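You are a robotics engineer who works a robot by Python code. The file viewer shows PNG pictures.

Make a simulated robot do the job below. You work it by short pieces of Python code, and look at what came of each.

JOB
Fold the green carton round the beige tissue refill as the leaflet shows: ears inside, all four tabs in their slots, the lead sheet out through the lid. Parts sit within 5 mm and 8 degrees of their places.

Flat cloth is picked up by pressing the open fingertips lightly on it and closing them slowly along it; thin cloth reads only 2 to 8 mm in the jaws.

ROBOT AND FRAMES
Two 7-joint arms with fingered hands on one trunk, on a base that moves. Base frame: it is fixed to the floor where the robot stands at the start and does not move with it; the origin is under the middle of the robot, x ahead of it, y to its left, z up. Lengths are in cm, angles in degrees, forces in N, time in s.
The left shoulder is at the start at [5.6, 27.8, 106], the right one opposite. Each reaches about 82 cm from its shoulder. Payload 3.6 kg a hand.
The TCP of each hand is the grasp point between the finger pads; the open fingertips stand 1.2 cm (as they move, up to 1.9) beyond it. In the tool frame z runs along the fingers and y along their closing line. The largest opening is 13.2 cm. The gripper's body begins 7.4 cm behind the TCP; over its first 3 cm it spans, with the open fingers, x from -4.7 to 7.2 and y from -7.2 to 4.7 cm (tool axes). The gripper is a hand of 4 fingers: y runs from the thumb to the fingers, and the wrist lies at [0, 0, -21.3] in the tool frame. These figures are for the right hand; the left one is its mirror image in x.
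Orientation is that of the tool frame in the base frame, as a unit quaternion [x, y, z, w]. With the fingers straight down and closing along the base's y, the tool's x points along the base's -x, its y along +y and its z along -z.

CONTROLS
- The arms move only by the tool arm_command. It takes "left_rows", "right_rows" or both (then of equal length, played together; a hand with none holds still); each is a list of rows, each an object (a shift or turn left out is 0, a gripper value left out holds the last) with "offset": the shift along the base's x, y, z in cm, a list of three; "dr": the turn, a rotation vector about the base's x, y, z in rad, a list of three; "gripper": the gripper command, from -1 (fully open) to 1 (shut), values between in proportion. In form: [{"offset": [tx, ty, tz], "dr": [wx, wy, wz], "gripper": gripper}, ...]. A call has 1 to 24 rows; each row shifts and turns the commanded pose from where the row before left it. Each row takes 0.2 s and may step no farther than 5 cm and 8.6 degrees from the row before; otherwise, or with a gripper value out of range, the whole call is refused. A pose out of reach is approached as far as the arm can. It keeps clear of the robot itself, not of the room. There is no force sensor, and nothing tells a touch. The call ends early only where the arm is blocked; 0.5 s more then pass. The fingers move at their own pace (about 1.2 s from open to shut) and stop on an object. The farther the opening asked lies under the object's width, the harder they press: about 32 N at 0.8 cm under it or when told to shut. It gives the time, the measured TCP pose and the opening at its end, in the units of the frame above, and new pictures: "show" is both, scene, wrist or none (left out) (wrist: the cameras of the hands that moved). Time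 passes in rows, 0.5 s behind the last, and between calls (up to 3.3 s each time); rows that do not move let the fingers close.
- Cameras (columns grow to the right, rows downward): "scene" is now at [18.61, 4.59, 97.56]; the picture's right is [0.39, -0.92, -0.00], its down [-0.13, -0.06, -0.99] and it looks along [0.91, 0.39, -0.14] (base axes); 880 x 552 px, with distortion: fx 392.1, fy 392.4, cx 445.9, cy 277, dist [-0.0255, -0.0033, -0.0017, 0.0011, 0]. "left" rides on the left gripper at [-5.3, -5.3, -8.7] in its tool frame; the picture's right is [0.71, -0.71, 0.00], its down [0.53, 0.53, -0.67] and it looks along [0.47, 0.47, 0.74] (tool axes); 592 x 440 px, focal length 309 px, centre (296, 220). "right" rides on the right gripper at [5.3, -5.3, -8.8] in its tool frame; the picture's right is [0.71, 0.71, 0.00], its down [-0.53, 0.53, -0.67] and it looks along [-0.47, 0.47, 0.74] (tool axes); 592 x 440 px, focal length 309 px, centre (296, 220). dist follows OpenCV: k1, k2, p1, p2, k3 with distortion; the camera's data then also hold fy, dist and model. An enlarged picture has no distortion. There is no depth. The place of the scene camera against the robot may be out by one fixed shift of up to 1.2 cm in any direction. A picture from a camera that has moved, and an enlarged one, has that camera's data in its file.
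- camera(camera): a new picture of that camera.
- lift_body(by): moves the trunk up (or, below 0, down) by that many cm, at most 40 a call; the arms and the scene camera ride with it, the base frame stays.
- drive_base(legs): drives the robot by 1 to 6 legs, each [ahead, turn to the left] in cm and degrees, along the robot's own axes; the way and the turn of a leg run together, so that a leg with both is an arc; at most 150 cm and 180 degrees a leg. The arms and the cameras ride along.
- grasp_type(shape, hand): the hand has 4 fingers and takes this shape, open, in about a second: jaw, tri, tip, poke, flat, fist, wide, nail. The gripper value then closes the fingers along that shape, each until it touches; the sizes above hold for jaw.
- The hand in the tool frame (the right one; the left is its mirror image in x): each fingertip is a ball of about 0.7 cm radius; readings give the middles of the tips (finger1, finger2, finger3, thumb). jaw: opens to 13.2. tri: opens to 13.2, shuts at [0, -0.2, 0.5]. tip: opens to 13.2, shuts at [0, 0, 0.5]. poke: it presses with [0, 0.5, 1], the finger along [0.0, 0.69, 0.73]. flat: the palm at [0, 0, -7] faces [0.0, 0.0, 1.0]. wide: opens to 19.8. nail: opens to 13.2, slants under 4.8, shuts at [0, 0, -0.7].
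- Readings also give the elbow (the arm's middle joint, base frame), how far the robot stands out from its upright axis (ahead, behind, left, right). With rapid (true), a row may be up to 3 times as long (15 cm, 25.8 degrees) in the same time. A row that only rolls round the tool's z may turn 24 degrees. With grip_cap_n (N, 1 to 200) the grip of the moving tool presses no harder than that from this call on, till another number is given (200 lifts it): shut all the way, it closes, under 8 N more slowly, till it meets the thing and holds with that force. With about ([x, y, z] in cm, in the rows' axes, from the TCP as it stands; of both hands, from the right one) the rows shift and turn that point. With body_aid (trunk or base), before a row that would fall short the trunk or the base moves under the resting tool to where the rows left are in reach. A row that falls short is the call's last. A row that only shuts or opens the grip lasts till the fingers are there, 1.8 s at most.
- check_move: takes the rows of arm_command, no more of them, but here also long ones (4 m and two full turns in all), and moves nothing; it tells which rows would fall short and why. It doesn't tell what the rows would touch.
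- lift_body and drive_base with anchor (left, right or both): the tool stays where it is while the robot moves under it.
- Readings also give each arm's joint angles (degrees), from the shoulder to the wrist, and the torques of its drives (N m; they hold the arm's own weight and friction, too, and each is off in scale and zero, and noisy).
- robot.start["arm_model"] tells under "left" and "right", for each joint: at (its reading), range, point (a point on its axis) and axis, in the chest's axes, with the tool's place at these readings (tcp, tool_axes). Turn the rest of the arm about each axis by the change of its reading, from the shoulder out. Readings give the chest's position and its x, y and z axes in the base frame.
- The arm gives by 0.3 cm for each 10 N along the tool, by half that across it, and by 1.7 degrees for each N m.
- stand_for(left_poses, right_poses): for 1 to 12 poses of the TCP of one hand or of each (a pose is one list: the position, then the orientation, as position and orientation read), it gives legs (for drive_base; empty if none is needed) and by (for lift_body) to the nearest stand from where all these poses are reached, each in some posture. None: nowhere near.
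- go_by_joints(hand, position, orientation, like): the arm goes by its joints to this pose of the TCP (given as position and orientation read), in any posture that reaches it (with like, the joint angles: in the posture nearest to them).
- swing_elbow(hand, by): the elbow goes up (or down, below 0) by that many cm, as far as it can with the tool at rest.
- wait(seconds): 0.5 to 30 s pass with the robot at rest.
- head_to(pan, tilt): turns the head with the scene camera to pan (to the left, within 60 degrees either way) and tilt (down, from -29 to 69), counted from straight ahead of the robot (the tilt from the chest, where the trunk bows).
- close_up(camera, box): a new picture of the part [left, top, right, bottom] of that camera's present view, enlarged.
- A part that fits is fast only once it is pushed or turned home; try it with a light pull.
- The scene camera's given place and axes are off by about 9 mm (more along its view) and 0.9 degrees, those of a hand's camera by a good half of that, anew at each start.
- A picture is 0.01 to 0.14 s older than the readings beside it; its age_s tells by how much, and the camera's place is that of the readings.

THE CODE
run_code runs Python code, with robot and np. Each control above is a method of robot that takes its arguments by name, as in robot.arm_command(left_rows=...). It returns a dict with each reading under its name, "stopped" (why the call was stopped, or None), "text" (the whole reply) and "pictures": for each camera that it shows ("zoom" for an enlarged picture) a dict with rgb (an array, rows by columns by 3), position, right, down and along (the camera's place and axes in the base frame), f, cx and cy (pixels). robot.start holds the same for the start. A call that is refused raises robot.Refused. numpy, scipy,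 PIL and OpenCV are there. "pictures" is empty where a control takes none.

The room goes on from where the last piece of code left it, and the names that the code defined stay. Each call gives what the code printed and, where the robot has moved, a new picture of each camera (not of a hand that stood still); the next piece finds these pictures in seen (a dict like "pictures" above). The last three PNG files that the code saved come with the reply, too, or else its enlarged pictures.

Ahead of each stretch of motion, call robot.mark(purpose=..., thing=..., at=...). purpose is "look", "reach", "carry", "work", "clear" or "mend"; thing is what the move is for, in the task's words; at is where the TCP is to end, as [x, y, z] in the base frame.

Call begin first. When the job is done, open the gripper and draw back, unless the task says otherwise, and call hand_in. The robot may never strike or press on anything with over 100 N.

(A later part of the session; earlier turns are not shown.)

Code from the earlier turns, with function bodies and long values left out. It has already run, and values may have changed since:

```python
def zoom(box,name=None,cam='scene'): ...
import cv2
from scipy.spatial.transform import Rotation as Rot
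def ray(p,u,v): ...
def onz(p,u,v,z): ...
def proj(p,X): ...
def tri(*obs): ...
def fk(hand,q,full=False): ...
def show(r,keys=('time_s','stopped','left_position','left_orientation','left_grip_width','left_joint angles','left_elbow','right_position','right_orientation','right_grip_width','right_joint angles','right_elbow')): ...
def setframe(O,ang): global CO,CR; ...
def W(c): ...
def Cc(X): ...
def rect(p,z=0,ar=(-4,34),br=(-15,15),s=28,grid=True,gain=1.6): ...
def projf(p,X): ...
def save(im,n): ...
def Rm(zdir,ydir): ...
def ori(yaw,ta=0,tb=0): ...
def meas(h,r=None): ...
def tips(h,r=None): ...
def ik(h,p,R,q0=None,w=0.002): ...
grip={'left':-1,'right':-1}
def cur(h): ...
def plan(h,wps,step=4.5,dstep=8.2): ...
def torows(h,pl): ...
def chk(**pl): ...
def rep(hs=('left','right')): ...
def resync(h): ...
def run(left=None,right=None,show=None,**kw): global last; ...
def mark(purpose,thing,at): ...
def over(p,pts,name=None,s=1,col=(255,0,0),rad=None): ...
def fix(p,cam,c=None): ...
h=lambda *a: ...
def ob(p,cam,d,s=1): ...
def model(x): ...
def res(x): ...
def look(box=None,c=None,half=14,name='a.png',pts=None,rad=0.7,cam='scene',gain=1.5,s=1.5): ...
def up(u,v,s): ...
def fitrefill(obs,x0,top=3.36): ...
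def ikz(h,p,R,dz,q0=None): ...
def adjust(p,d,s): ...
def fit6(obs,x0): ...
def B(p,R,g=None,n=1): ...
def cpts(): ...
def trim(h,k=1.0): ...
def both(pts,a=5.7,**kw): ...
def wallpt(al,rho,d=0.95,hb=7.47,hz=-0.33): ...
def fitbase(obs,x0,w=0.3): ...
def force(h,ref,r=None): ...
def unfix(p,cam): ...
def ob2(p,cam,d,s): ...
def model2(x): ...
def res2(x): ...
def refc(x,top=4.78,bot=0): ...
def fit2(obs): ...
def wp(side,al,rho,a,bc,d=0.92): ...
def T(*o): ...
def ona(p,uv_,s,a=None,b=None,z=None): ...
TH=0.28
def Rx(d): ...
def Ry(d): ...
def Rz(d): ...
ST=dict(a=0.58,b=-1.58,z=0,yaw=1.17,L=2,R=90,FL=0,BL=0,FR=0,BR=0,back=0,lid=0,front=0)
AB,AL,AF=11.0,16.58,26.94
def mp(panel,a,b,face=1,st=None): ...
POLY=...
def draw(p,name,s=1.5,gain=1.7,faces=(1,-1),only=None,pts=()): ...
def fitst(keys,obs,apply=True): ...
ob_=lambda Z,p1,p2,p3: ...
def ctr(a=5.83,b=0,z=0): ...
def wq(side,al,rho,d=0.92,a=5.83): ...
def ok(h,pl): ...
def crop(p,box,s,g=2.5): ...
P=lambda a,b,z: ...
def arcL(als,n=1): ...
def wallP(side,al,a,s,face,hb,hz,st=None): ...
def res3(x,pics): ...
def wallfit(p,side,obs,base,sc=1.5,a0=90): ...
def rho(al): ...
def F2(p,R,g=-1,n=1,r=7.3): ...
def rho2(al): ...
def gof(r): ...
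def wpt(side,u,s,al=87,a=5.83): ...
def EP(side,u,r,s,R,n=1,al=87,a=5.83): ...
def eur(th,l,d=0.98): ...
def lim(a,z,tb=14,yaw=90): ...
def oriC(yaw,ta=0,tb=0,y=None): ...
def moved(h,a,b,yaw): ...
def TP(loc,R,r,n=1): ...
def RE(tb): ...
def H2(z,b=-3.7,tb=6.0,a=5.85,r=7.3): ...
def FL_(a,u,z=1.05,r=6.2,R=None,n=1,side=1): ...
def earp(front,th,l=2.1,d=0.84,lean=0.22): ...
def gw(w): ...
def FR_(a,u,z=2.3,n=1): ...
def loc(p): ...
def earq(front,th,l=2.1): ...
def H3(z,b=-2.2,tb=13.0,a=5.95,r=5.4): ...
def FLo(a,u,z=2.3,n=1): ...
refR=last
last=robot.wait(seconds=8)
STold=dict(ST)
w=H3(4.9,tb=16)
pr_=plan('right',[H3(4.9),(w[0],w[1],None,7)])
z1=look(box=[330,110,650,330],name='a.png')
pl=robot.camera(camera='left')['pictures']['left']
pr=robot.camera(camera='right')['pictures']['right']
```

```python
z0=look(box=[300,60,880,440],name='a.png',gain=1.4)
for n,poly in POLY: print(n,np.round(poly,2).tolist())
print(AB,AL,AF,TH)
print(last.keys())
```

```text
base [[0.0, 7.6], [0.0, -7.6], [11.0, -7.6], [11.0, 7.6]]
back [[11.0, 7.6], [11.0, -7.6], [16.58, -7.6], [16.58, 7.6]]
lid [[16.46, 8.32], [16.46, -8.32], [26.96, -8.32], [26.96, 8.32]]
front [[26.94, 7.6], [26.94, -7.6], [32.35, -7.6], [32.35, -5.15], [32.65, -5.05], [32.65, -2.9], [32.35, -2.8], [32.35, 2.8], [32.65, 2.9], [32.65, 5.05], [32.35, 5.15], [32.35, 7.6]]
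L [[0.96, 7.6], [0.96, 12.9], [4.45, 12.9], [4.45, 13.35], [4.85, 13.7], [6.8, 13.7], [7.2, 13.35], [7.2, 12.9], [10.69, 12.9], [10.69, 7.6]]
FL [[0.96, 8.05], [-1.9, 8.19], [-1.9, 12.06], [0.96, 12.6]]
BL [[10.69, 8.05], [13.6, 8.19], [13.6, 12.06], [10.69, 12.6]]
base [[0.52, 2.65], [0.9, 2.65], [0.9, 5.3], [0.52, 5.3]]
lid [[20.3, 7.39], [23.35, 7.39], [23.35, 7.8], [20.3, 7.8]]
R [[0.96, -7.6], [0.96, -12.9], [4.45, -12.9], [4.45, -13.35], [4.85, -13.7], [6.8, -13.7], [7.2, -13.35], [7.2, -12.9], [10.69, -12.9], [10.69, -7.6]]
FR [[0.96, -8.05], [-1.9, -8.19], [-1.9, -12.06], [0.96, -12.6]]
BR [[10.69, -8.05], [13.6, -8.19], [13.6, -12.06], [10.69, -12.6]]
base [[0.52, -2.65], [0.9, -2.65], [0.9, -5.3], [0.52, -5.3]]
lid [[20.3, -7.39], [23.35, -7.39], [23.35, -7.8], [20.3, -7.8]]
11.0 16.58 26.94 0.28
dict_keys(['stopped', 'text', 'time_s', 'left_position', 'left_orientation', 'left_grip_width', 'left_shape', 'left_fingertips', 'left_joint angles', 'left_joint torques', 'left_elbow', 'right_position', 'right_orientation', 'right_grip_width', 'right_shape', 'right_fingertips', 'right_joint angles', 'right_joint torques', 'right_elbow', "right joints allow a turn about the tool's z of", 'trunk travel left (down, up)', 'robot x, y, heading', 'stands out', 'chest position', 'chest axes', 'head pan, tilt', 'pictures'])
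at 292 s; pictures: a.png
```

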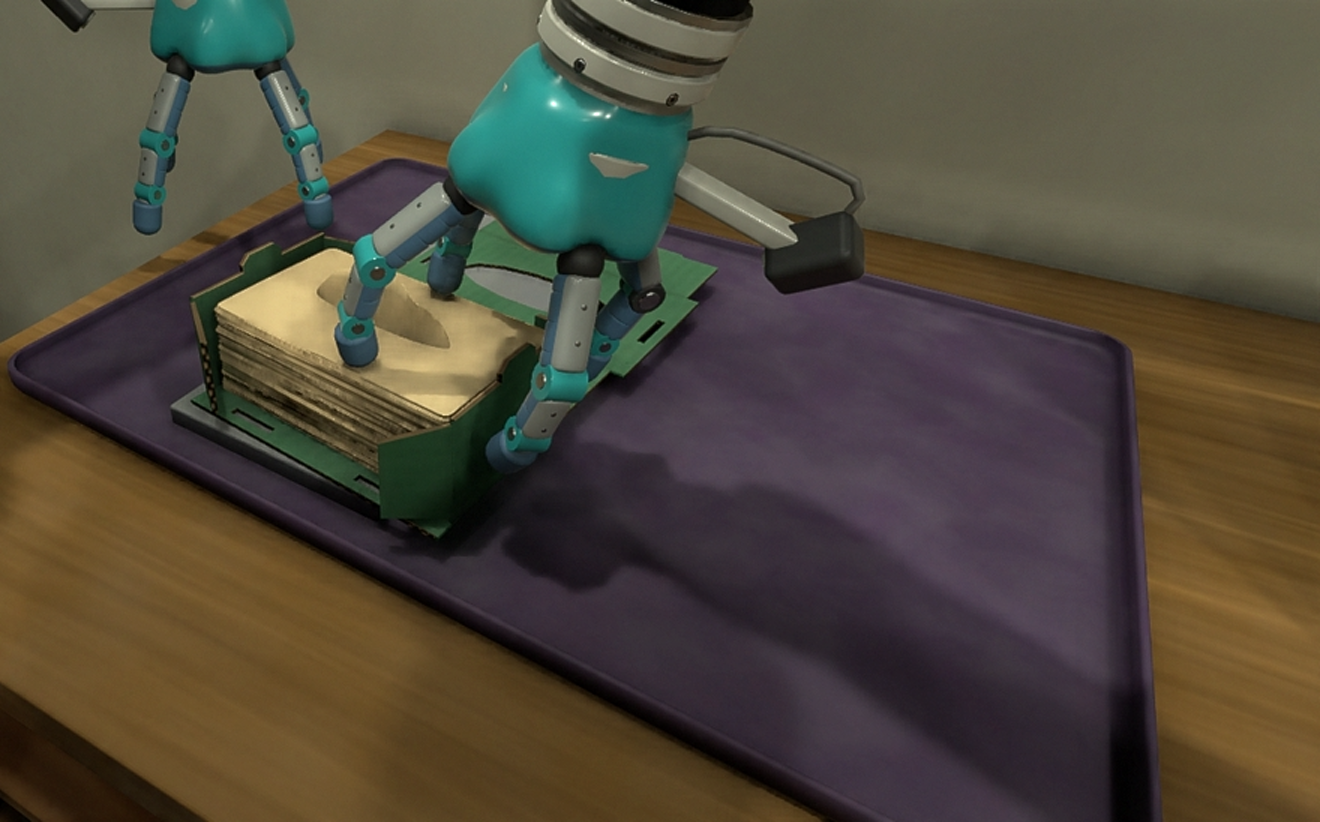

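```python
for uv_ in [(1105,400),(1110,700)]: print('rim',ona(z0,uv_,1.5,z=-1.4))
for uv_ in [(713,265),(760,258),(890,295),(965,335),(800,320)]: print('oval',loc(ona(z1,uv_,1.5,z=0)))
print('refill corners',[loc(ona(z1,uv_,1.5,z=4.78)).round(2) for uv_ in [(265,332),(476,228),(688,537)]])
print(last["right joints allow a turn about the tool's z of"])
def WF(lp,R,n=1): return (ctr(*lp)-R@np.array([0,10.2,-1.6]),R,-1,n)
for yaw in (60,70,80,90):
    R=oriC(yaw,0,-2)
    up_=(np.array([7,-16,10.]),oriC(110,0,6),-1,1)
    path=[up_,WF((15.4,-9.2,3),R),WF((15.4,-8.3,-0.7),R),WF((15.4,-7.8,-0.7),R),WF((15.0,-7.5,2),R),WF((11.9,-5.5,4.4),R),WF((10.5,-5.5,10),R),WF((7,-5.5,8),R)]
    print(yaw,ok('right',plan('right',path,step=20,dstep=60)), WF((15.4,-7.8,-0.7),R)[0])
```

```text
rim [ 31.26 -33.47  -1.4 ]
rim [  7.91 -33.47  -1.4 ]
oval [21.33  5.16  0.  ]
oval [22.93  4.15  0.  ]
oval [23.46 -0.87  0.  ]
oval [22.54 -4.17  0.  ]
oval [19.82  0.61  0.  ]
refill corners [array([1.72, 7.24, 4.78]), array([10.3 ,  7.06,  4.78]), array([ 1.46, -6.69,  4.78])]
[0.0, -100.0]
60 OK [  9.2  -19.51  -1.99]
70 OK [ 10.74 -20.38  -1.96]
80 OK [ 12.42 -20.98  -1.95]
90 right hand would fall short: row 4 (row 4: the arm would meet the robot's body; short by 0.3 cm and 0.0 degrees; another posture of the arm reaches th [ 14.17 -21.27  -1.94]
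at 292 s; pictures: scene
```

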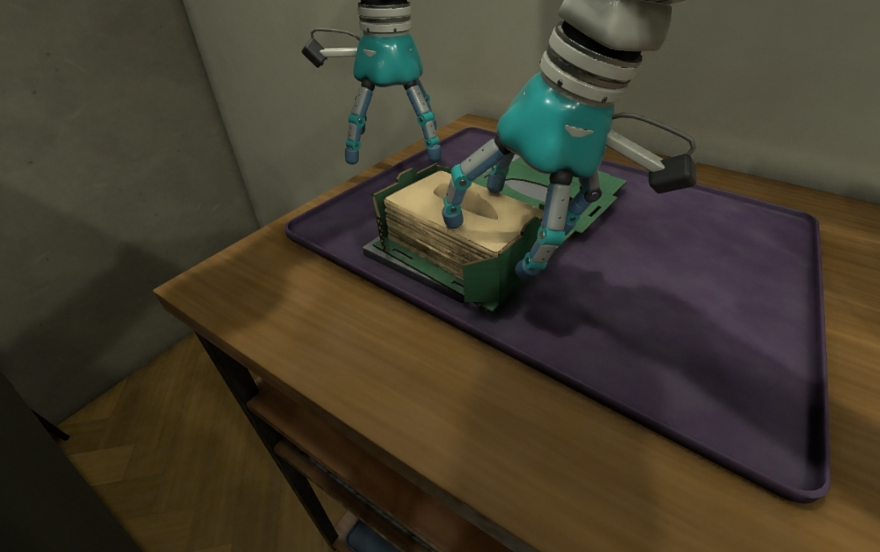

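```python
from scipy.spatial import cKDTree
from matplotlib.path import Path as MPath
```

```text
Traceback (most recent call last):
  File "code158", line 3, in <module>
    from matplotlib.path import Path as MPath
ModuleNotFoundError: No module named 'matplotlib'
at 292 s; pictures: none, as the robot has not moved
```

```python
from scipy.spatial import cKDTree
GRID={}
for n,poly in POLY:
    if n in GRID: continue
    P_=np.array(poly,np.float32); lo,hi=P_.min(0),P_.max(0)
    g=[(a,b) for a in np.arange(lo[0],hi[0],0.25) for b in np.arange(lo[1],hi[1],0.25) if cv2.pointPolygonTest(P_,(float(a),float(b)),False)>=0]
    for p0,p1 in zip(P_,np.roll(P_,-1,0)):
        for s in np.linspace(0,1,int(np.linalg.norm(p1-p0)/0.15)+2): g.append(tuple(p0+(p1-p0)*s))
    GRID[n]=np.array(g,float)
def panelpts(n,st=None):
    o=mp(n,0,0,0,st); ea=mp(n,1,0,0,st)-o; eb=mp(n,0,1,0,st)-o; return o+GRID[n][:,:1]*ea+GRID[n][:,1:]*eb
RFC=np.array([5.95,0.25])
def refillpts():
    g=[(a,b,4.64) for a in np.arange(-4.2,4.21,0.28) for b in np.arange(-6.75,6.76,0.27)]
    g+=[(s*4.2,b,z) for s in(-1,1) for b in np.arange(-6.75,6.76,0.27) for z in np.arange(0,4.7,0.3)]
    return np.array([ctr(a+RFC[0],b+RFC[1],z) for a,b,z in g])
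def sheetpts(): return np.array([ctr(RFC[0]+da,b+RFC[1],z) for da in(-0.4,0.4) for b in np.arange(-3.6,3.61,0.2) for z in np.arange(4.8,7.0-1.4*(abs(b)/3.6)**2,0.2)])
def fpoly(r,zt):
    b0=np.array([3.3,-7.25]); t=np.array([r,zt]); d=np.linalg.norm(t-b0); L1,L2=5.2,3.64
    ang=np.arctan2(*(t-b0))+(np.arccos(np.clip((L1**2+d*d-L2**2)/(2*L1*d),-1,1)) if d<L1+L2 else 0)
    k=b0+L1*np.array([np.sin(ang),np.cos(ang)])
    return [(t+(k-t)*s,0.7 if s==0 else 0.8) for s in np.linspace(0,1,7)]+[(k+(b0-k)*s,0.9) for s in np.linspace(0.1,1,8)]
def handpts(h,p,R,r=7.3,zt=0.5):
    sx=1 if h=='right' else -1; out=[]
    for nm,d in(('f1',(sx,0)),('f2',(0,1)),('f3',(-sx,0)),('th',(0,-1))):
        for i,((rr,z),rad) in enumerate(fpoly(r,zt)): out.append((nm+('tip' if i==0 else ''),p+R@np.array([d[0]*rr,d[1]*rr,z]),rad))
    for z in np.arange(-8.2,-22,-1.0):
        for t in np.arange(0,6.28,0.3): out.append(('body',p+R@np.array([3.9*np.cos(t),3.9*np.sin(t),z]),0.8))
    out.append(('cam',p+R@np.array([5.3*sx,-5.3,-9.7]),2.0))
    return out
def clear(h,pl,st=None,wide=False,skip=(),thr=0.6,sub=2,start=None):
    tr={n:cKDTree(panelpts(n,st)) for n in GRID if n not in skip}
    if 'refill' not in skip: tr['refill']=cKDTree(refillpts()); tr['sheet']=cKDTree(sheetpts())
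    best={}; p0,R0=cur(h) if start is None else start[:2]; g0=grip[h] if start is None else start[2]
    for i,(p1,R1,g1) in enumerate(pl):
        rv=Rot.from_matrix(R1@R0.T).as_rotvec()
        for s in np.arange(1,sub+1)/sub:
            g=g0+(g1-g0)*s; hp=handpts(h,p0+(p1-p0)*s,Rot.from_rotvec(rv*s).as_matrix()@R0,*((10.2,-1.6) if wide else (0.7+3.3*(1-g),0.5)))
            X=np.array([x[1] for x in hp]); rad=np.array([x[2] for x in hp])
            ds={n:t.query(X)[0]-rad-0.14 for n,t in tr.items()}; ds['tray']=X[:,2]-rad+np.where((X[:,0]<-3)&(X[:,0]>-4.8),0.75,1.4)
            for n,d in ds.items():
                for j in np.where(d<thr)[0]:
                    k=(hp[j][0],n)
                    if k not in best or d[j]<best[k][0]: best[k]=(round(float(d[j]),2),i)
        p0,R0,g0=p1,R1,g1
    print(h,len(pl),'rows; near:',best)
ST['BL']=55
def HF(z,a=5.8,b=0.45,ta=25,r=7.3,n=1):
    R=oriC(315,ta,0); t=[R@np.array(v) for v in([r,0,.5],[0,r,.5],[-r,0,.5],[0,-r,.5])]; t.sort(key=lambda v:-v[0])
    return (ctr(a,b,z)-(t[0]+t[1])/2,R,gof(r),n)
print(HF(5.5)[0])
plL=plan('left',[((12,15,8.5),oriC(280,4,0),-1,3),((3,8,9.5),oriC(300,14,0),-1,3),HF(7.6,a=5.0,b=1.0,n=3),HF(5.8,n=2)])
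clear('left',plL); print(ok('left',plL))
p0,R0=cur('right')
plR=plan('right',[(p0+[0,-0.7,0.9],None,None,1),(p0+[0,-1.2,4.2],oriC(134,0,13),None,2),((8,-13,9.5),oriC(118,0,7),-1,3),((11.5,-21.5,4),oriC(82,0,-1),-1,4)])
clear('right',plR); print(ok('right',plR))
```

```text
[ 1.18 -1.69  3.77]
left 11 rows; near: {('f2tip', 'refill'): (0.33, 10), ('f3tip', 'refill'): (0.33, 10), ('f2', 'sheet'): (0.59, 10)}
OK
right 11 rows; near: {('f1tip', 'R'): (0.14, 0), ('f1', 'R'): (0.26, 0), ('thtip', 'R'): (-0.62, 0), ('th', 'R'): (-0.5, 0), ('thtip', 'BR'): (-0.5, 0), ('th', 'BR'): (-0.5, 0), ('f2tip', 'refill'): (-0.12, 0), ('f2', 'refill'): (0.37, 0), ('f3tip', 'refill'): (-0.12, 0), ('f3', 'refill'): (0.37, 0), ('f2tip', 'R'): (-0.01, 8), ('f2', 'R'): (0.32, 9), ('f2tip', 'BR'): (0.15, 9), ('f2', 'BR'): (0.54, 9)}
OK
at 292 s; pictures: scene
```

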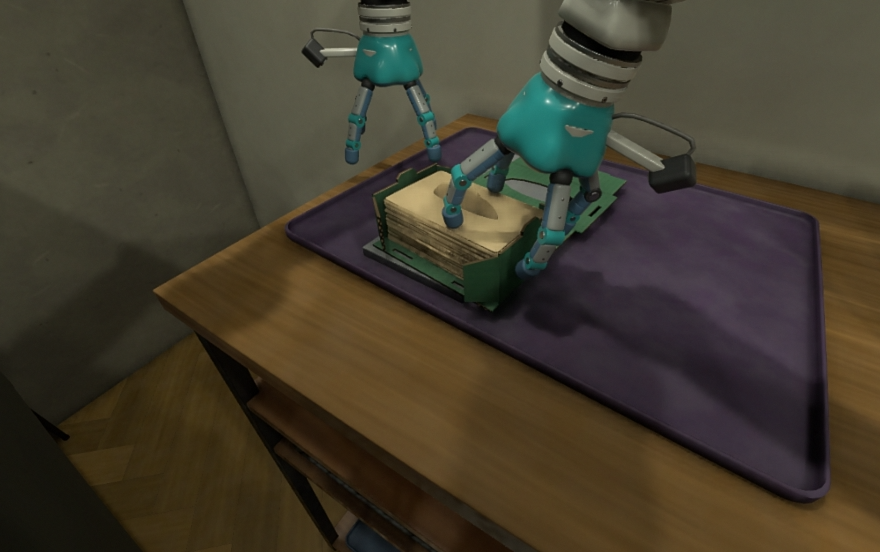

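```python
p0,R0=cur('right')
plR=plan('right',[(p0+[0,-0.8,0.9],None,None,1),(p0+[0,-1.6,3.6],oriC(134,0,13),None,1),((7.6,-14,8.2),oriC(118,0,8),-1,3),((10.3,-19.5,7.0),oriC(96,0,2),-1,3),((12,-22.3,3.0),oriC(80,0,-2),-1,3)])
clear('right',plR); print(ok('right',plR))
def hh(plL,plR,wl=False,wr=False):
    n=max(len(plL),len(plR)); out=[]
    for i in range(n):
        A=[]
        for h,pl,w in(('left',plL,wl),('right',plR,wr)):
            p,R,g=pl[min(i,len(pl)-1)]; hp=handpts(h,p,R,*((10.2,-1.6) if w else (0.7+3.3*(1-g),0.5))); A.append((np.array([x[1] for x in hp]),np.array([x[2] for x in hp])))
        out.append(round(float((np.linalg.norm(A[0][0][:,None]-A[1][0][None],axis=2)-A[0][1][:,None]-A[1][1][None]).min()),1))
    return out
d_=hh(plL,plR); print(d_)
if min(d_)>2:
    mark('reach','beige tissue refill (hold) and back wall of the green carton',plL[-1][0])
    run(left=plL,right=plR)
    refL=last
    last=robot.grasp_type(shape='wide',hand='right')
    print(last['text'][:300]); print(tips('right')); print(tips('left'))
    z1=look(box=[300,90,780,390],name='a.png')
```

```text
right 11 rows; near: {('f1tip', 'R'): (0.19, 0), ('f1', 'R'): (0.31, 0), ('thtip', 'R'): (-0.57, 0), ('th', 'R'): (-0.45, 0), ('thtip', 'BR'): (-0.47, 0), ('th', 'BR'): (-0.45, 0), ('f2tip', 'refill'): (-0.12, 0), ('f2', 'refill'): (0.36, 0), ('f3tip', 'refill'): (-0.12, 0), ('f3', 'refill'): (0.37, 0)}
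OK
[12.1, 12.5, 13.5, 12.3, 10.0, 9.0, 8.2, 8.2, 8.0, 9.1, 10.3]
STOPPED stopped in row 10 (left hand): the arm was blocked; the commanded pose is now the measured one
left tcp [1.09 1.75 6.74] err [0. 0. 0.] rot [0. 0. 0.] w 13.2 
   q [23.8, 43.8, -29.8, 124.8, -140.6, 95.7, 172.5] elbow [-26.29  21.57  17.44] tq [7.28, 6.13, 4.63, 3.04, -0.13, -0.21, 0.15]
right tcp [ 10.3  -19.76   6.71] err [0. 0. 0.] rot [0. 0. 0.] w 13.21 
   q [82.5, 9.7, -80.1, 59.0, 85.5, -78.4, -20.3] elbow [ -1.86 -45.83  33.8 ] tq [14.75, 3.0, 4.46, -0.46, 0.11, -0.07, -0.08]
time_s: 295.3
left_position: [90.56, 38.55, 94.77]
left_orientation: [0.979, 0.076, 0.153, 0.114]
left_grip_width: 13.2
left_shape: jaw
left_fingertips: [[-7.29, 0.01, 0.46], [0.07, 7.38, 0.56], [7.28, 0.08, 0.49], [-0.01, -7.21, 0.55]]
left_joint angles: [23.8, 43.8, -29.9, 124.9, -140.7, 95.8, 172
[[  0.1  -19.96   8.1 ]
 [ 10.1   -9.67   8.46]
 [ 20.46 -19.64   8.33]
 [ 10.43 -30.19   8.28]]
[[-4.23 -2.63  4.29]
 [ 5.35 -4.18  8.09]
 [ 6.79  5.97  8.39]
 [-2.63  7.5   4.48]]
at 295 s; pictures: scene, right, left, a.png
```

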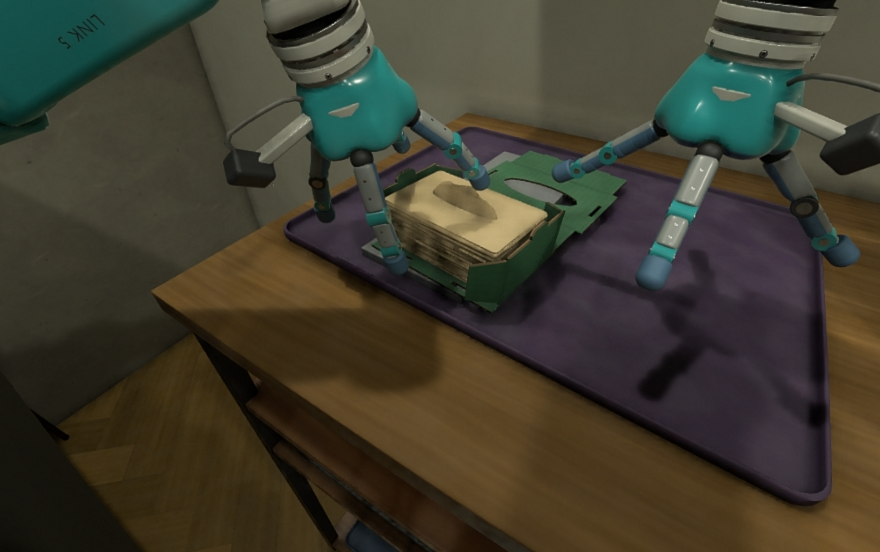

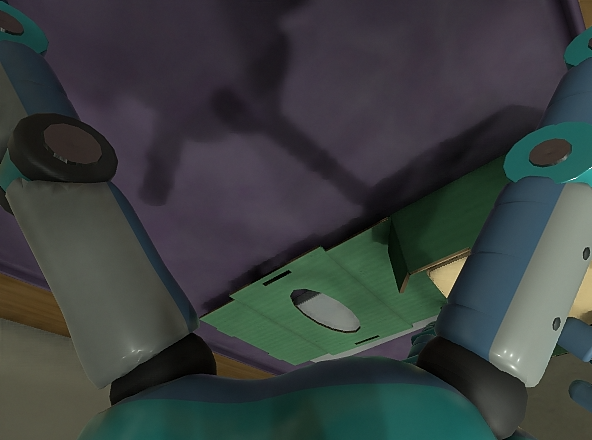

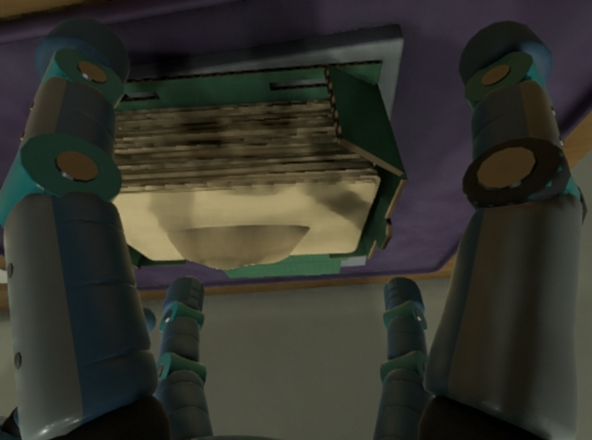

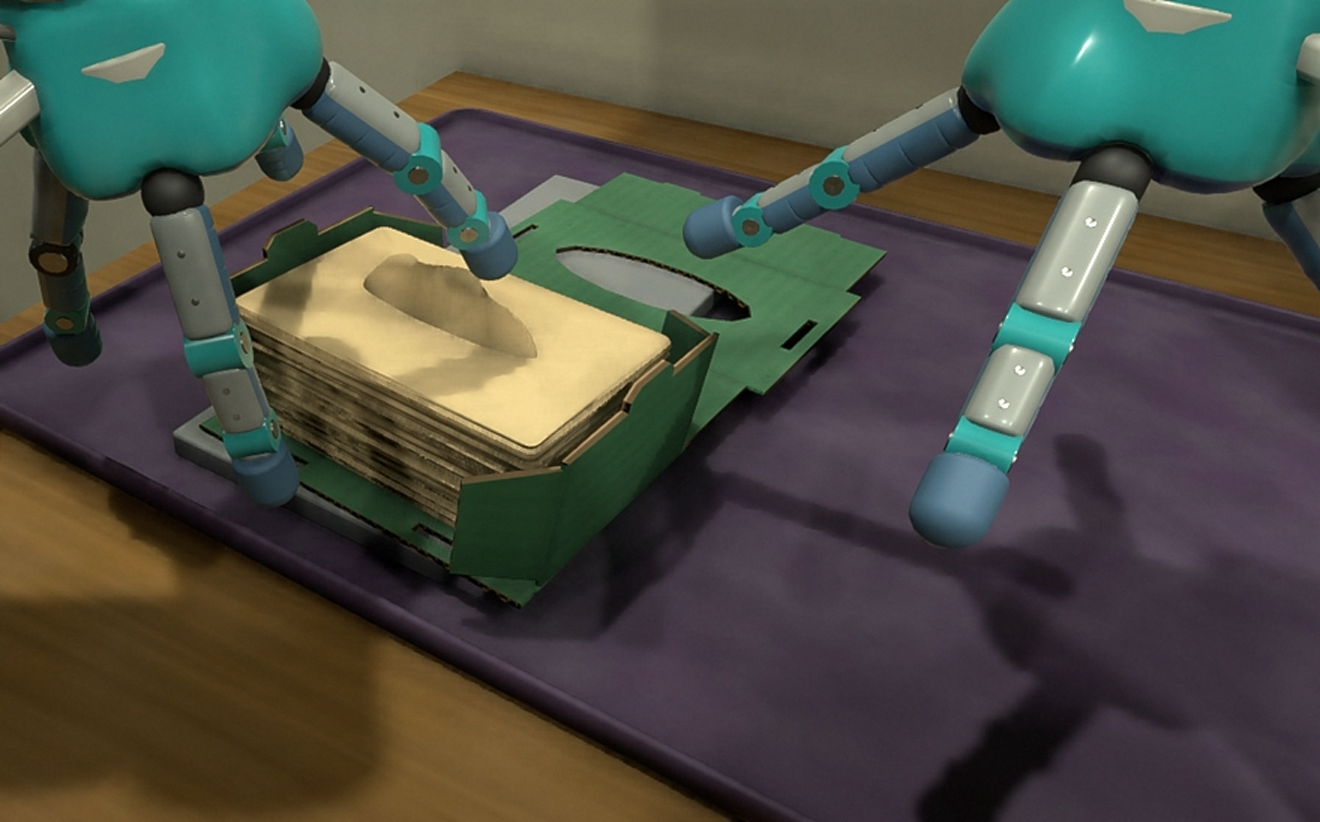

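```python
print(last['text'])
for h in('left','right'): print(h,[j['range'] for j in robot.start['arm_model'][h]['joints']] if 'joints' in robot.start['arm_model'][h] else robot.start['arm_model'][h].keys())
p,R=meas('left'); print(p,R, 'wrist',p-21.3*R[:,2])
print(np.degrees(Rot.from_matrix(HF(5.8)[1]@R.T).as_rotvec()), HF(5.8)[0]-p)
print(ok('left',plan('left',[HF(7.0,n=2),HF(5.8,n=2)])))
```

```text
time_s: 295.3
left_position: [90.56, 38.55, 94.77]
left_orientation: [0.979, 0.076, 0.153, 0.114]
left_grip_width: 13.2
left_shape: jaw
left_fingertips: [[-7.29, 0.01, 0.46], [0.07, 7.38, 0.56], [7.28, 0.08, 0.49], [-0.01, -7.21, 0.55]]
left_joint angles: [23.8, 43.8, -29.9, 124.9, -140.7, 95.8, 172.6]
left_joint torques: [7.18, 5.64, 4.57, 3.08, -0.09, -0.15, 0.08]
left_elbow: [75.31, 68.73, 105.44]
right_position: [88.91, 15.24, 94.71]
right_orientation: [0.229, 0.973, 0.012, 0.001]
right_grip_width: 19.73
right_shape: wide
right_fingertips: [[10.2, -0.04, -1.35], [0.06, 10.12, -1.51], [-10.16, 0.02, -1.66], [0.01, -10.4, -1.82]]
right_joint angles: [82.5, 9.7, -80.1, 59.0, 85.5, -78.4, -20.3]
right_joint torques: [15.14, 3.06, 4.75, -0.14, 0.08, -0.1, -0.01]
right_elbow: [66.17, -2.38, 121.8]
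trunk travel left (down, up): [-53.3, 14.2]
robot x, y, heading: [41.81, 30.87, -21.7]
stands out: [60.5, 26.1, 55.3, 34.9]
chest position: [42.57, 30.61, 125.57]
chest axes: [[0.9289, -0.3703, -0.0084], [0.3703, 0.9289, 0.0001], [0.0078, -0.0032, 1.0]]
head pan, tilt: [30.0, 40.1]
left dict_keys(['at', 'range', 'point', 'axis', 'slides', 'tcp', 'tool_axes'])
right dict_keys(['at', 'range', 'point', 'axis', 'slides', 'tcp', 'tool_axes'])
[1.08 1.73 6.77] [[ 0.75  0.54  0.37]
 [ 0.59 -0.8  -0.03]
 [ 0.28  0.25 -0.93]] wrist [-6.86  2.42 26.52]
[-1.79 -2.87  4.03] [ 0.1  -3.41 -2.7 ]
OK
at 295 s; pictures: scene
```

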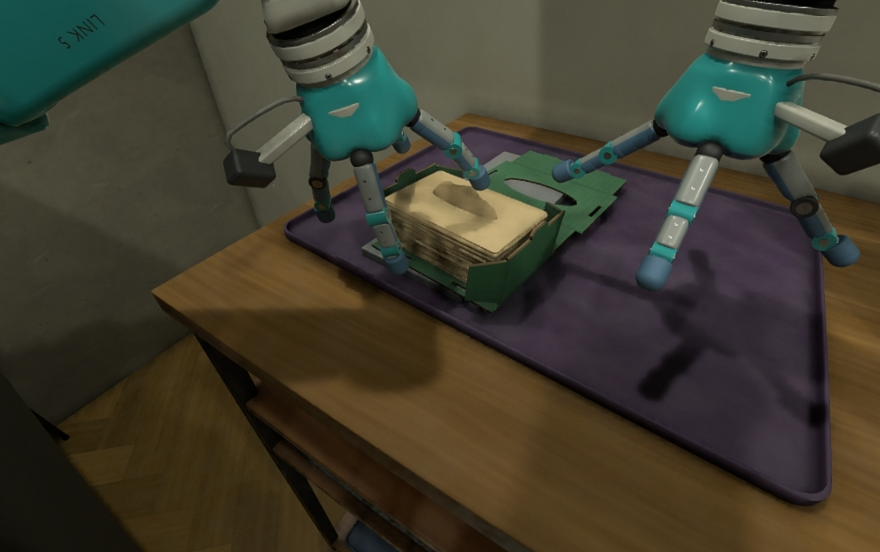

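```python
for h in('left','right'): print(h,robot.start['arm_model'][h]['range'])
p=robot.camera(camera='scene')['pictures']['scene']; save(np.clip(p['rgb']*1.8,0,255).astype(np.uint8),'a.png')
print(robot.check_move(left_rows=torows('left',plan('left',[HF(7.0,n=2),HF(5.8,n=2),HF(4.6,n=2)])))['text'][:900])
```

```text
left [[-66.0, 170.0], [-23.0, 147.0], [-147.0, 147.0], [2.0, 144.0], [-164.0, 164.0], [-115.0, 115.0], [-172.0, 172.0]]
right [[-66.0, 170.0], [-23.0, 147.0], [-147.0, 147.0], [2.0, 144.0], [-164.0, 164.0], [-115.0, 115.0], [-172.0, 172.0]]
every row is in reach
left fingertips at the last pose, as now bent (base frame): [[82.3, 33.3, 88.4], [90.2, 28.4, 92.7], [95.7, 37.1, 92.7], [87.8, 42.0, 88.3]]
at 295 s; pictures: scene, a.png
```

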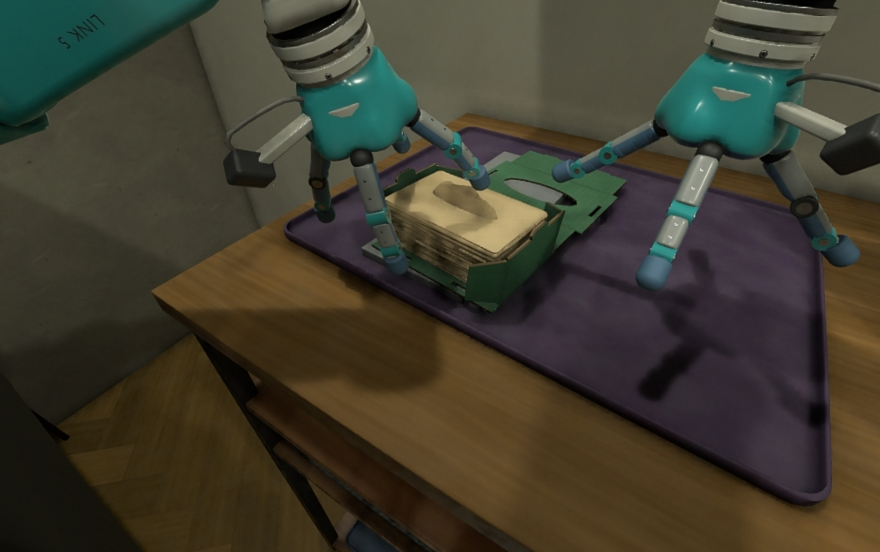

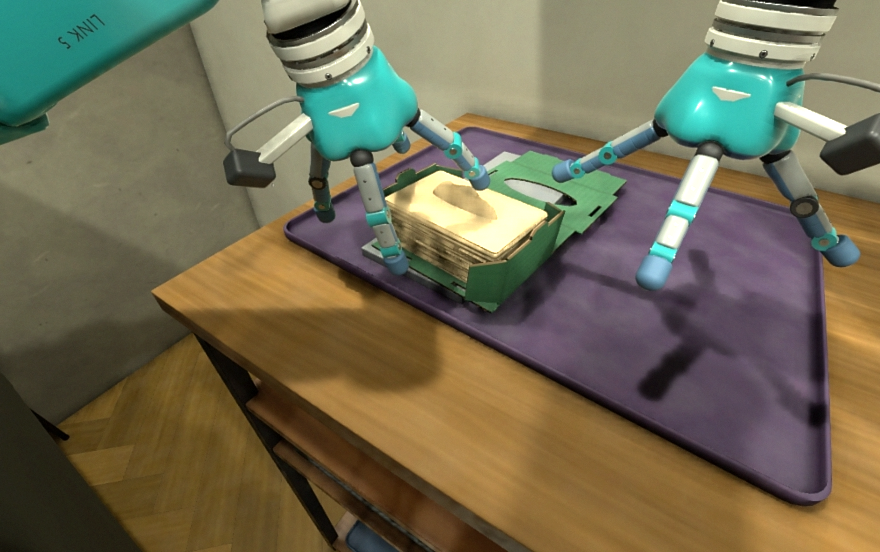

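```python
def HF(z,a=5.8,b=0.45,ta=25,r=7.3,n=1,yaw=225):
    R=oriC(yaw,ta,0); t=[R@np.array(v) for v in([r,0,.5],[0,r,.5],[-r,0,.5],[0,-r,.5])]; t.sort(key=lambda v:-v[0])
    return (ctr(a,b,z)-(t[0]+t[1])/2,R,gof(r),n)
plL=plan('left',[((0.3,0.2,8.4),oriC(280,22,0),-1,4),((0.4,-1.2,7.8),oriC(245,24,0),-1,4),HF(7.4,n=3),HF(5.85,n=2)])
clear('left',plL); print(ok('left',plL))
RW=oriC(80,0,-2)
plR=plan('right',[WF((14.3,-9.6,6.6),oriC(86,0,0),4),WF((15.2,-9.5,2.0),RW,4),WF((15.2,-9.0,-0.3),RW,3)])
clear('right',plR,wide=True); print(ok('right',plR)); print(hh(plL,plR,wr=True))
```

```text
left 14 rows; near: {('f3tip', 'refill'): (0.38, 13), ('thtip', 'refill'): (0.38, 13)}
OK
right 11 rows; near: {('f2tip', 'back'): (0.57, 10), ('f2tip', 'tray'): (0.4, 10)}
OK
[7.2, 8.8, 10.6, 12.6, 12.5, 12.3, 12.2, 12.3, 12.6, 12.0, 11.1, 10.6, 10.6, 10.3]
at 295 s; pictures: scene
```

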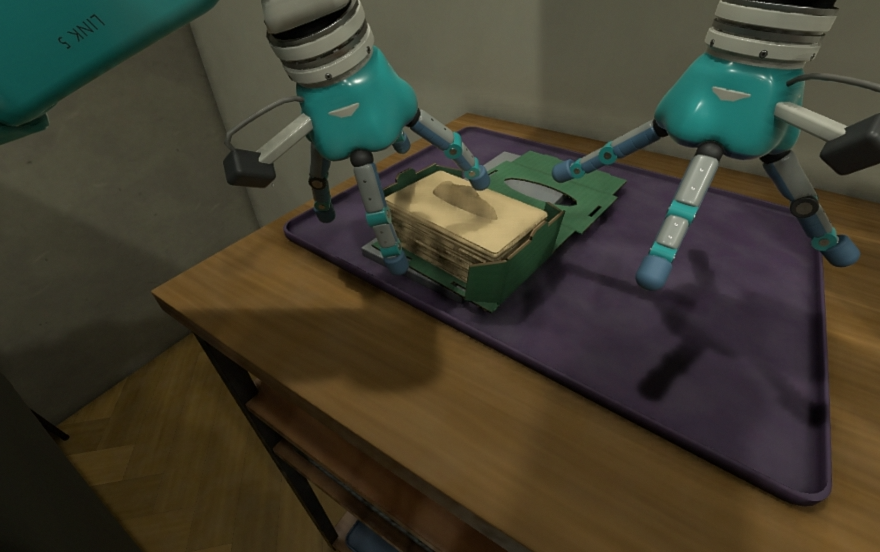

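```python
RW=oriC(80,0,-2.5)
plR=plan('right',[WF((14.3,-9.6,6.6),oriC(86,0,0),4),WF((15.2,-9.5,2.0),RW,5),WF((15.2,-9.0,-0.3),RW,4)])
mark('reach','beige tissue refill (hold) and back wall of the green carton',plL[-1][0])
run(left=plL,right=plR)
refL=last; refR=last
print([loc(t).round(2) for t in tips('right')]); print([loc(t).round(2) for t in tips('left')])
z1=look(box=[330,110,690,340],name='a.png',pts=np.array([tips('right')[1]]+list(tips('left'))))
```

```text
left tcp [ 0.98 -1.83  4.17] err [-0.21 -0.14  0.05] rot [0.04 0.23 0.08] w 13.2 
   q [37.2, 52.3, -55.0, 124.6, -142.1, 81.9, 106.4] elbow [-21.95  24.04  23.41] tq [10.15, 5.19, 5.43, 2.6, -0.25, -0.03, 0.12]
right tcp [ 12.07 -22.19  -1.44] err [-0.05 -0.02  0.02] rot [ 0.08 -0.24 -0.17] w 19.7 
   q [75.7, 2.2, -82.8, 41.8, 81.1, -74.6, -14.9] elbow [ -3.91 -43.7   29.04] tq [14.96, 2.89, 3.34, -0.31, 0.0, -0.13, 0.0]
[array([  3.36, -17.29,   0.02]), array([15.24, -8.93, -0.25]), array([ 23.41, -20.86,   0.24]), array([ 11.52, -29.36,   0.86])]
[array([-3.78,  5.44,  1.59]), array([-3.74, -4.98,  1.49]), array([ 5.55, -4.9 ,  5.86]), array([5.56, 5.41, 5.81])]
at 299 s; pictures: scene, right, left, a.png
```

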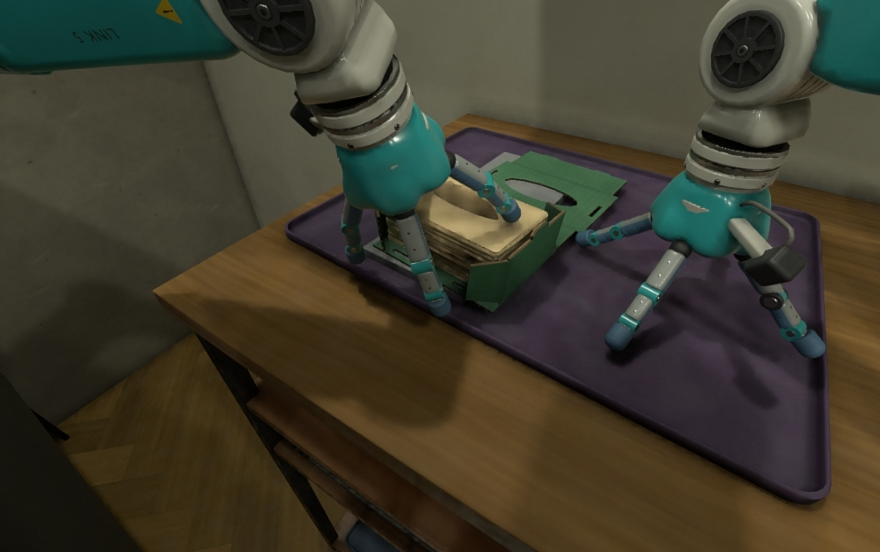

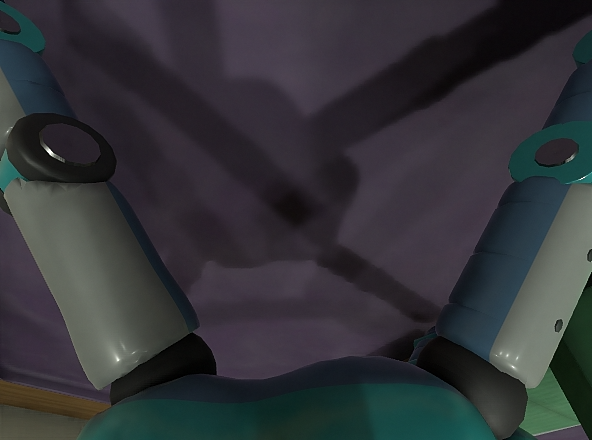

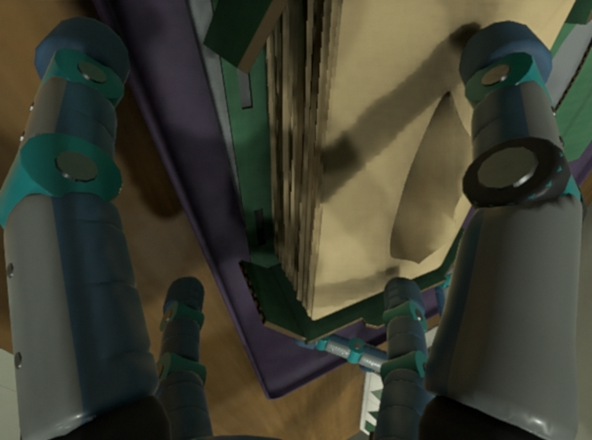

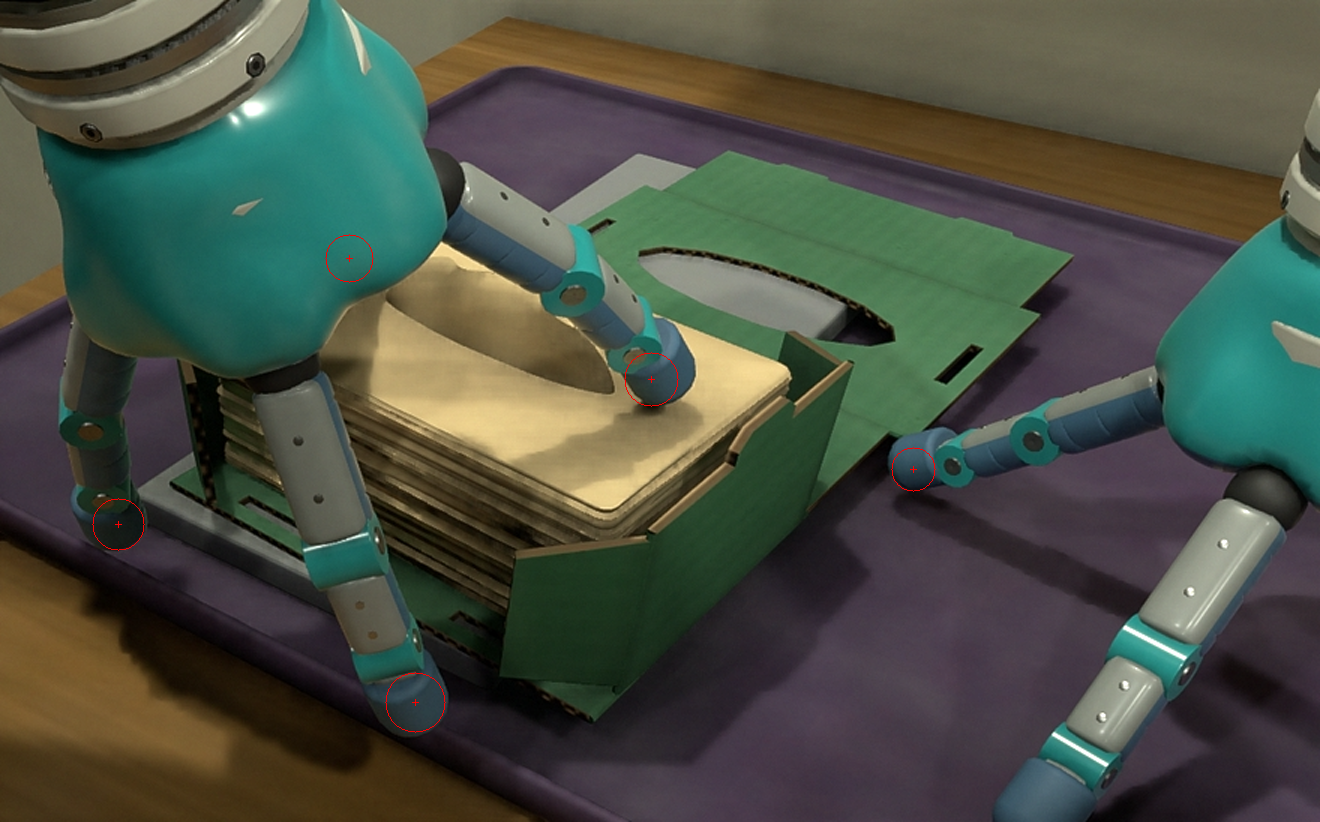

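```python
draw(z1,'a.png',faces=(1,))
zz=look(box=[520,190,640,265],name='b.png',gain=1.8)
draw(zz,'b.png',faces=(1,),only=('back','lid','base'),pts=[tips('right')[1]])
```

```text
at 299 s; pictures: a.png, b.png
```

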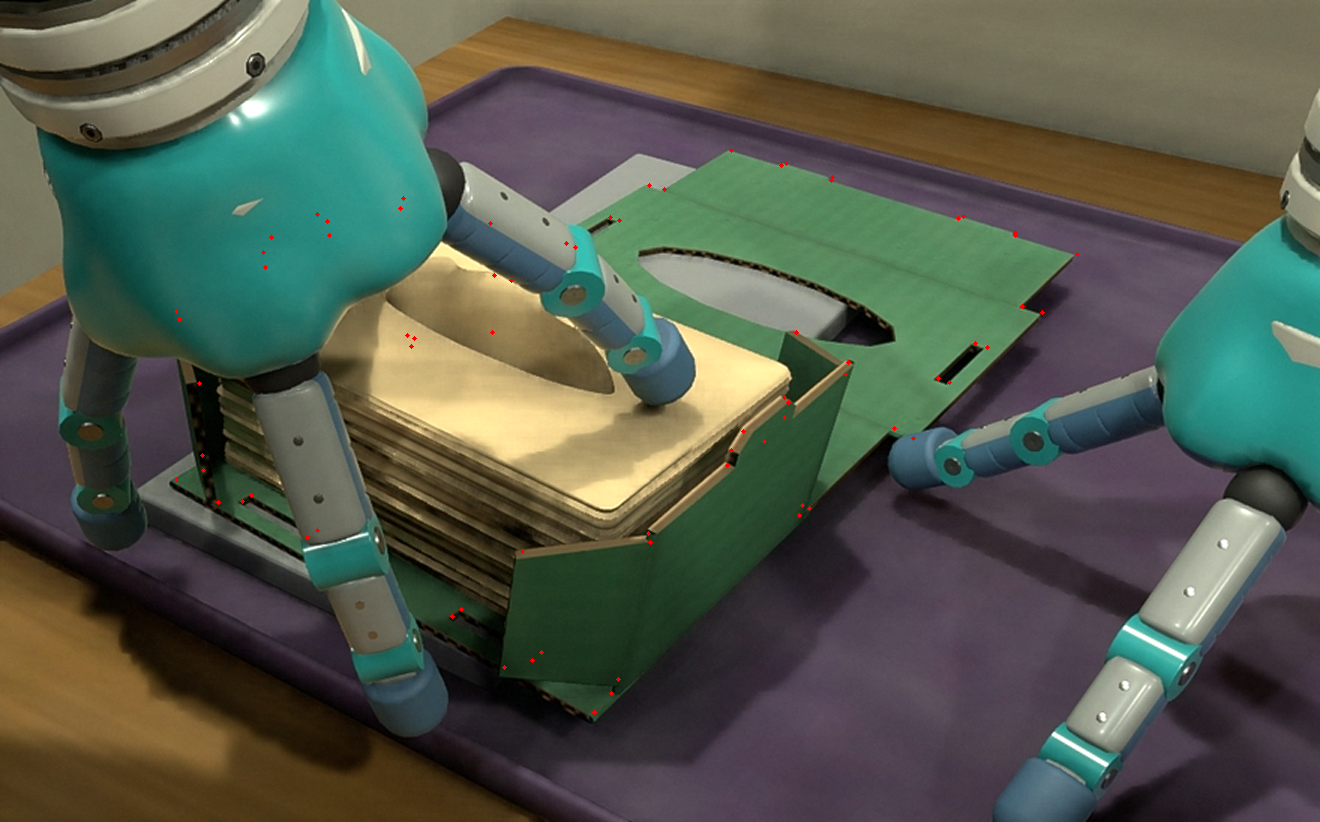

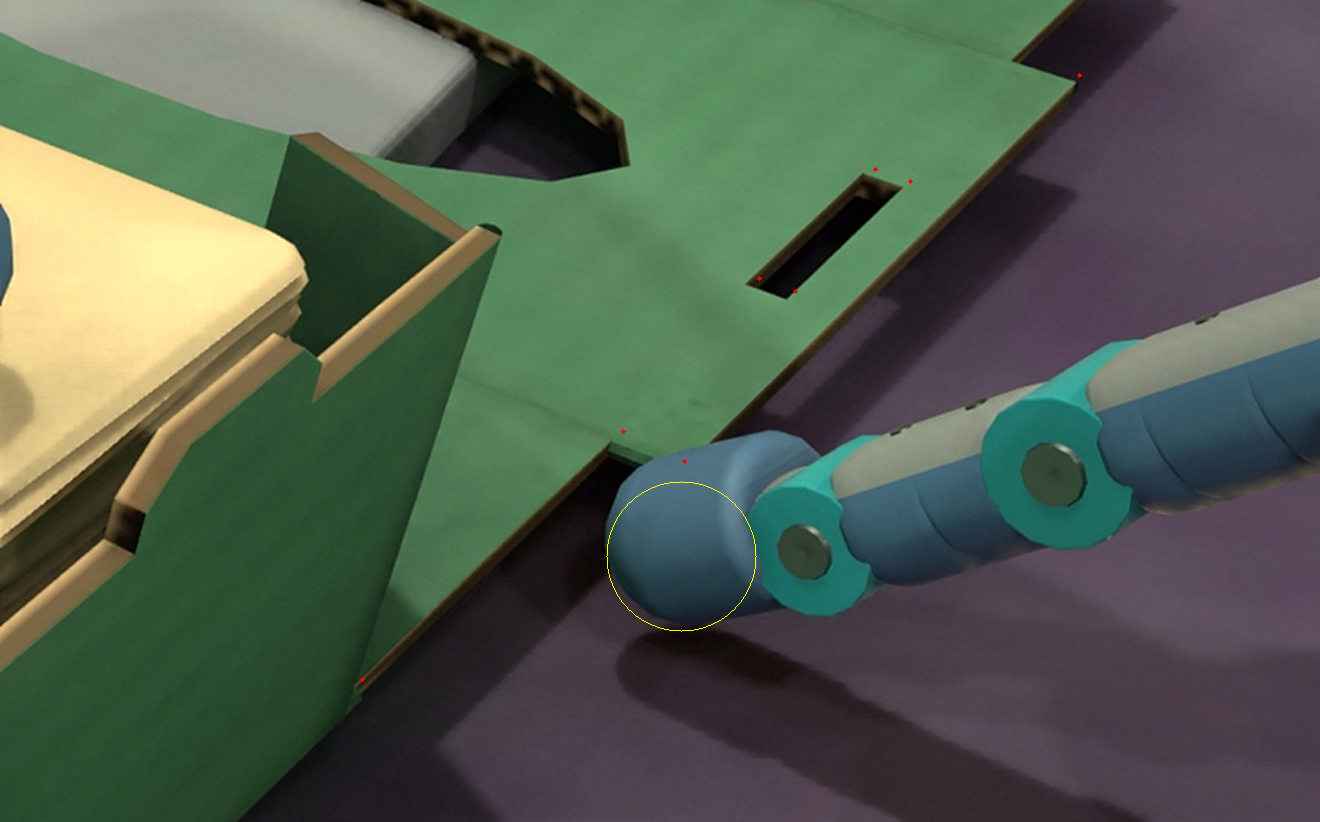

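```python
ST['a']-=0.1
plL=plan('left',[HF(4.7,a=5.95,b=0.6,n=4)])
plR=plan('right',[WF((15.1,-8.7,-0.8),RW,2),WF((15.1,-8.4,-0.86),RW,2),WF((15.1,-7.5,-0.84),RW,5)])
print(ok('right',plR))
mark('work','back wall of the green carton',plR[-1][0])
run(left=plL,right=plR)
print(force('left',refL),force('right',refR))
print([loc(t).round(2) for t in tips('right')]); print([loc(t).round(2) for t in tips('left')])
z1=look(box=[400,130,680,305],name='a.png',gain=1.7)
```

```text
OK
left tcp [ 1.16 -1.76  3.45] err [-0.09 -0.21  0.48] rot [ 0.02 -0.6  -0.05] w 13.15 
   q [36.2, 52.0, -55.5, 123.9, -144.2, 80.4, 106.3] elbow [-22.67  23.74  22.88] tq [7.09, 5.05, 3.35, 1.26, 0.46, 0.17, 0.07]
right tcp [ 11.98 -20.76  -2.08] err [-0.06 -0.1  -0.08] rot [-0.18 -0.04 -0.32] w 19.64 
   q [75.8, -3.1, -82.3, 33.3, 81.2, -74.2, -17.8] elbow [ -5.46 -41.24  28.69] tq [15.69, 1.0, 3.6, 0.42, 0.37, 0.28, -0.13]
[-0.04  0.65  7.78] [ 0.48 -2.61 -0.17]
[array([  3.13, -15.77,  -0.64]), array([15.16, -7.51, -0.94]), array([ 23.26, -19.49,  -0.37]), array([ 11.4 , -27.92,   0.28])]
[array([-3.46,  5.54,  0.81]), array([-3.44, -4.88,  0.71]), array([ 5.9 , -4.86,  5.27]), array([5.79, 5.5 , 5.17])]
at 302 s; pictures: scene, right, left, a.png
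```

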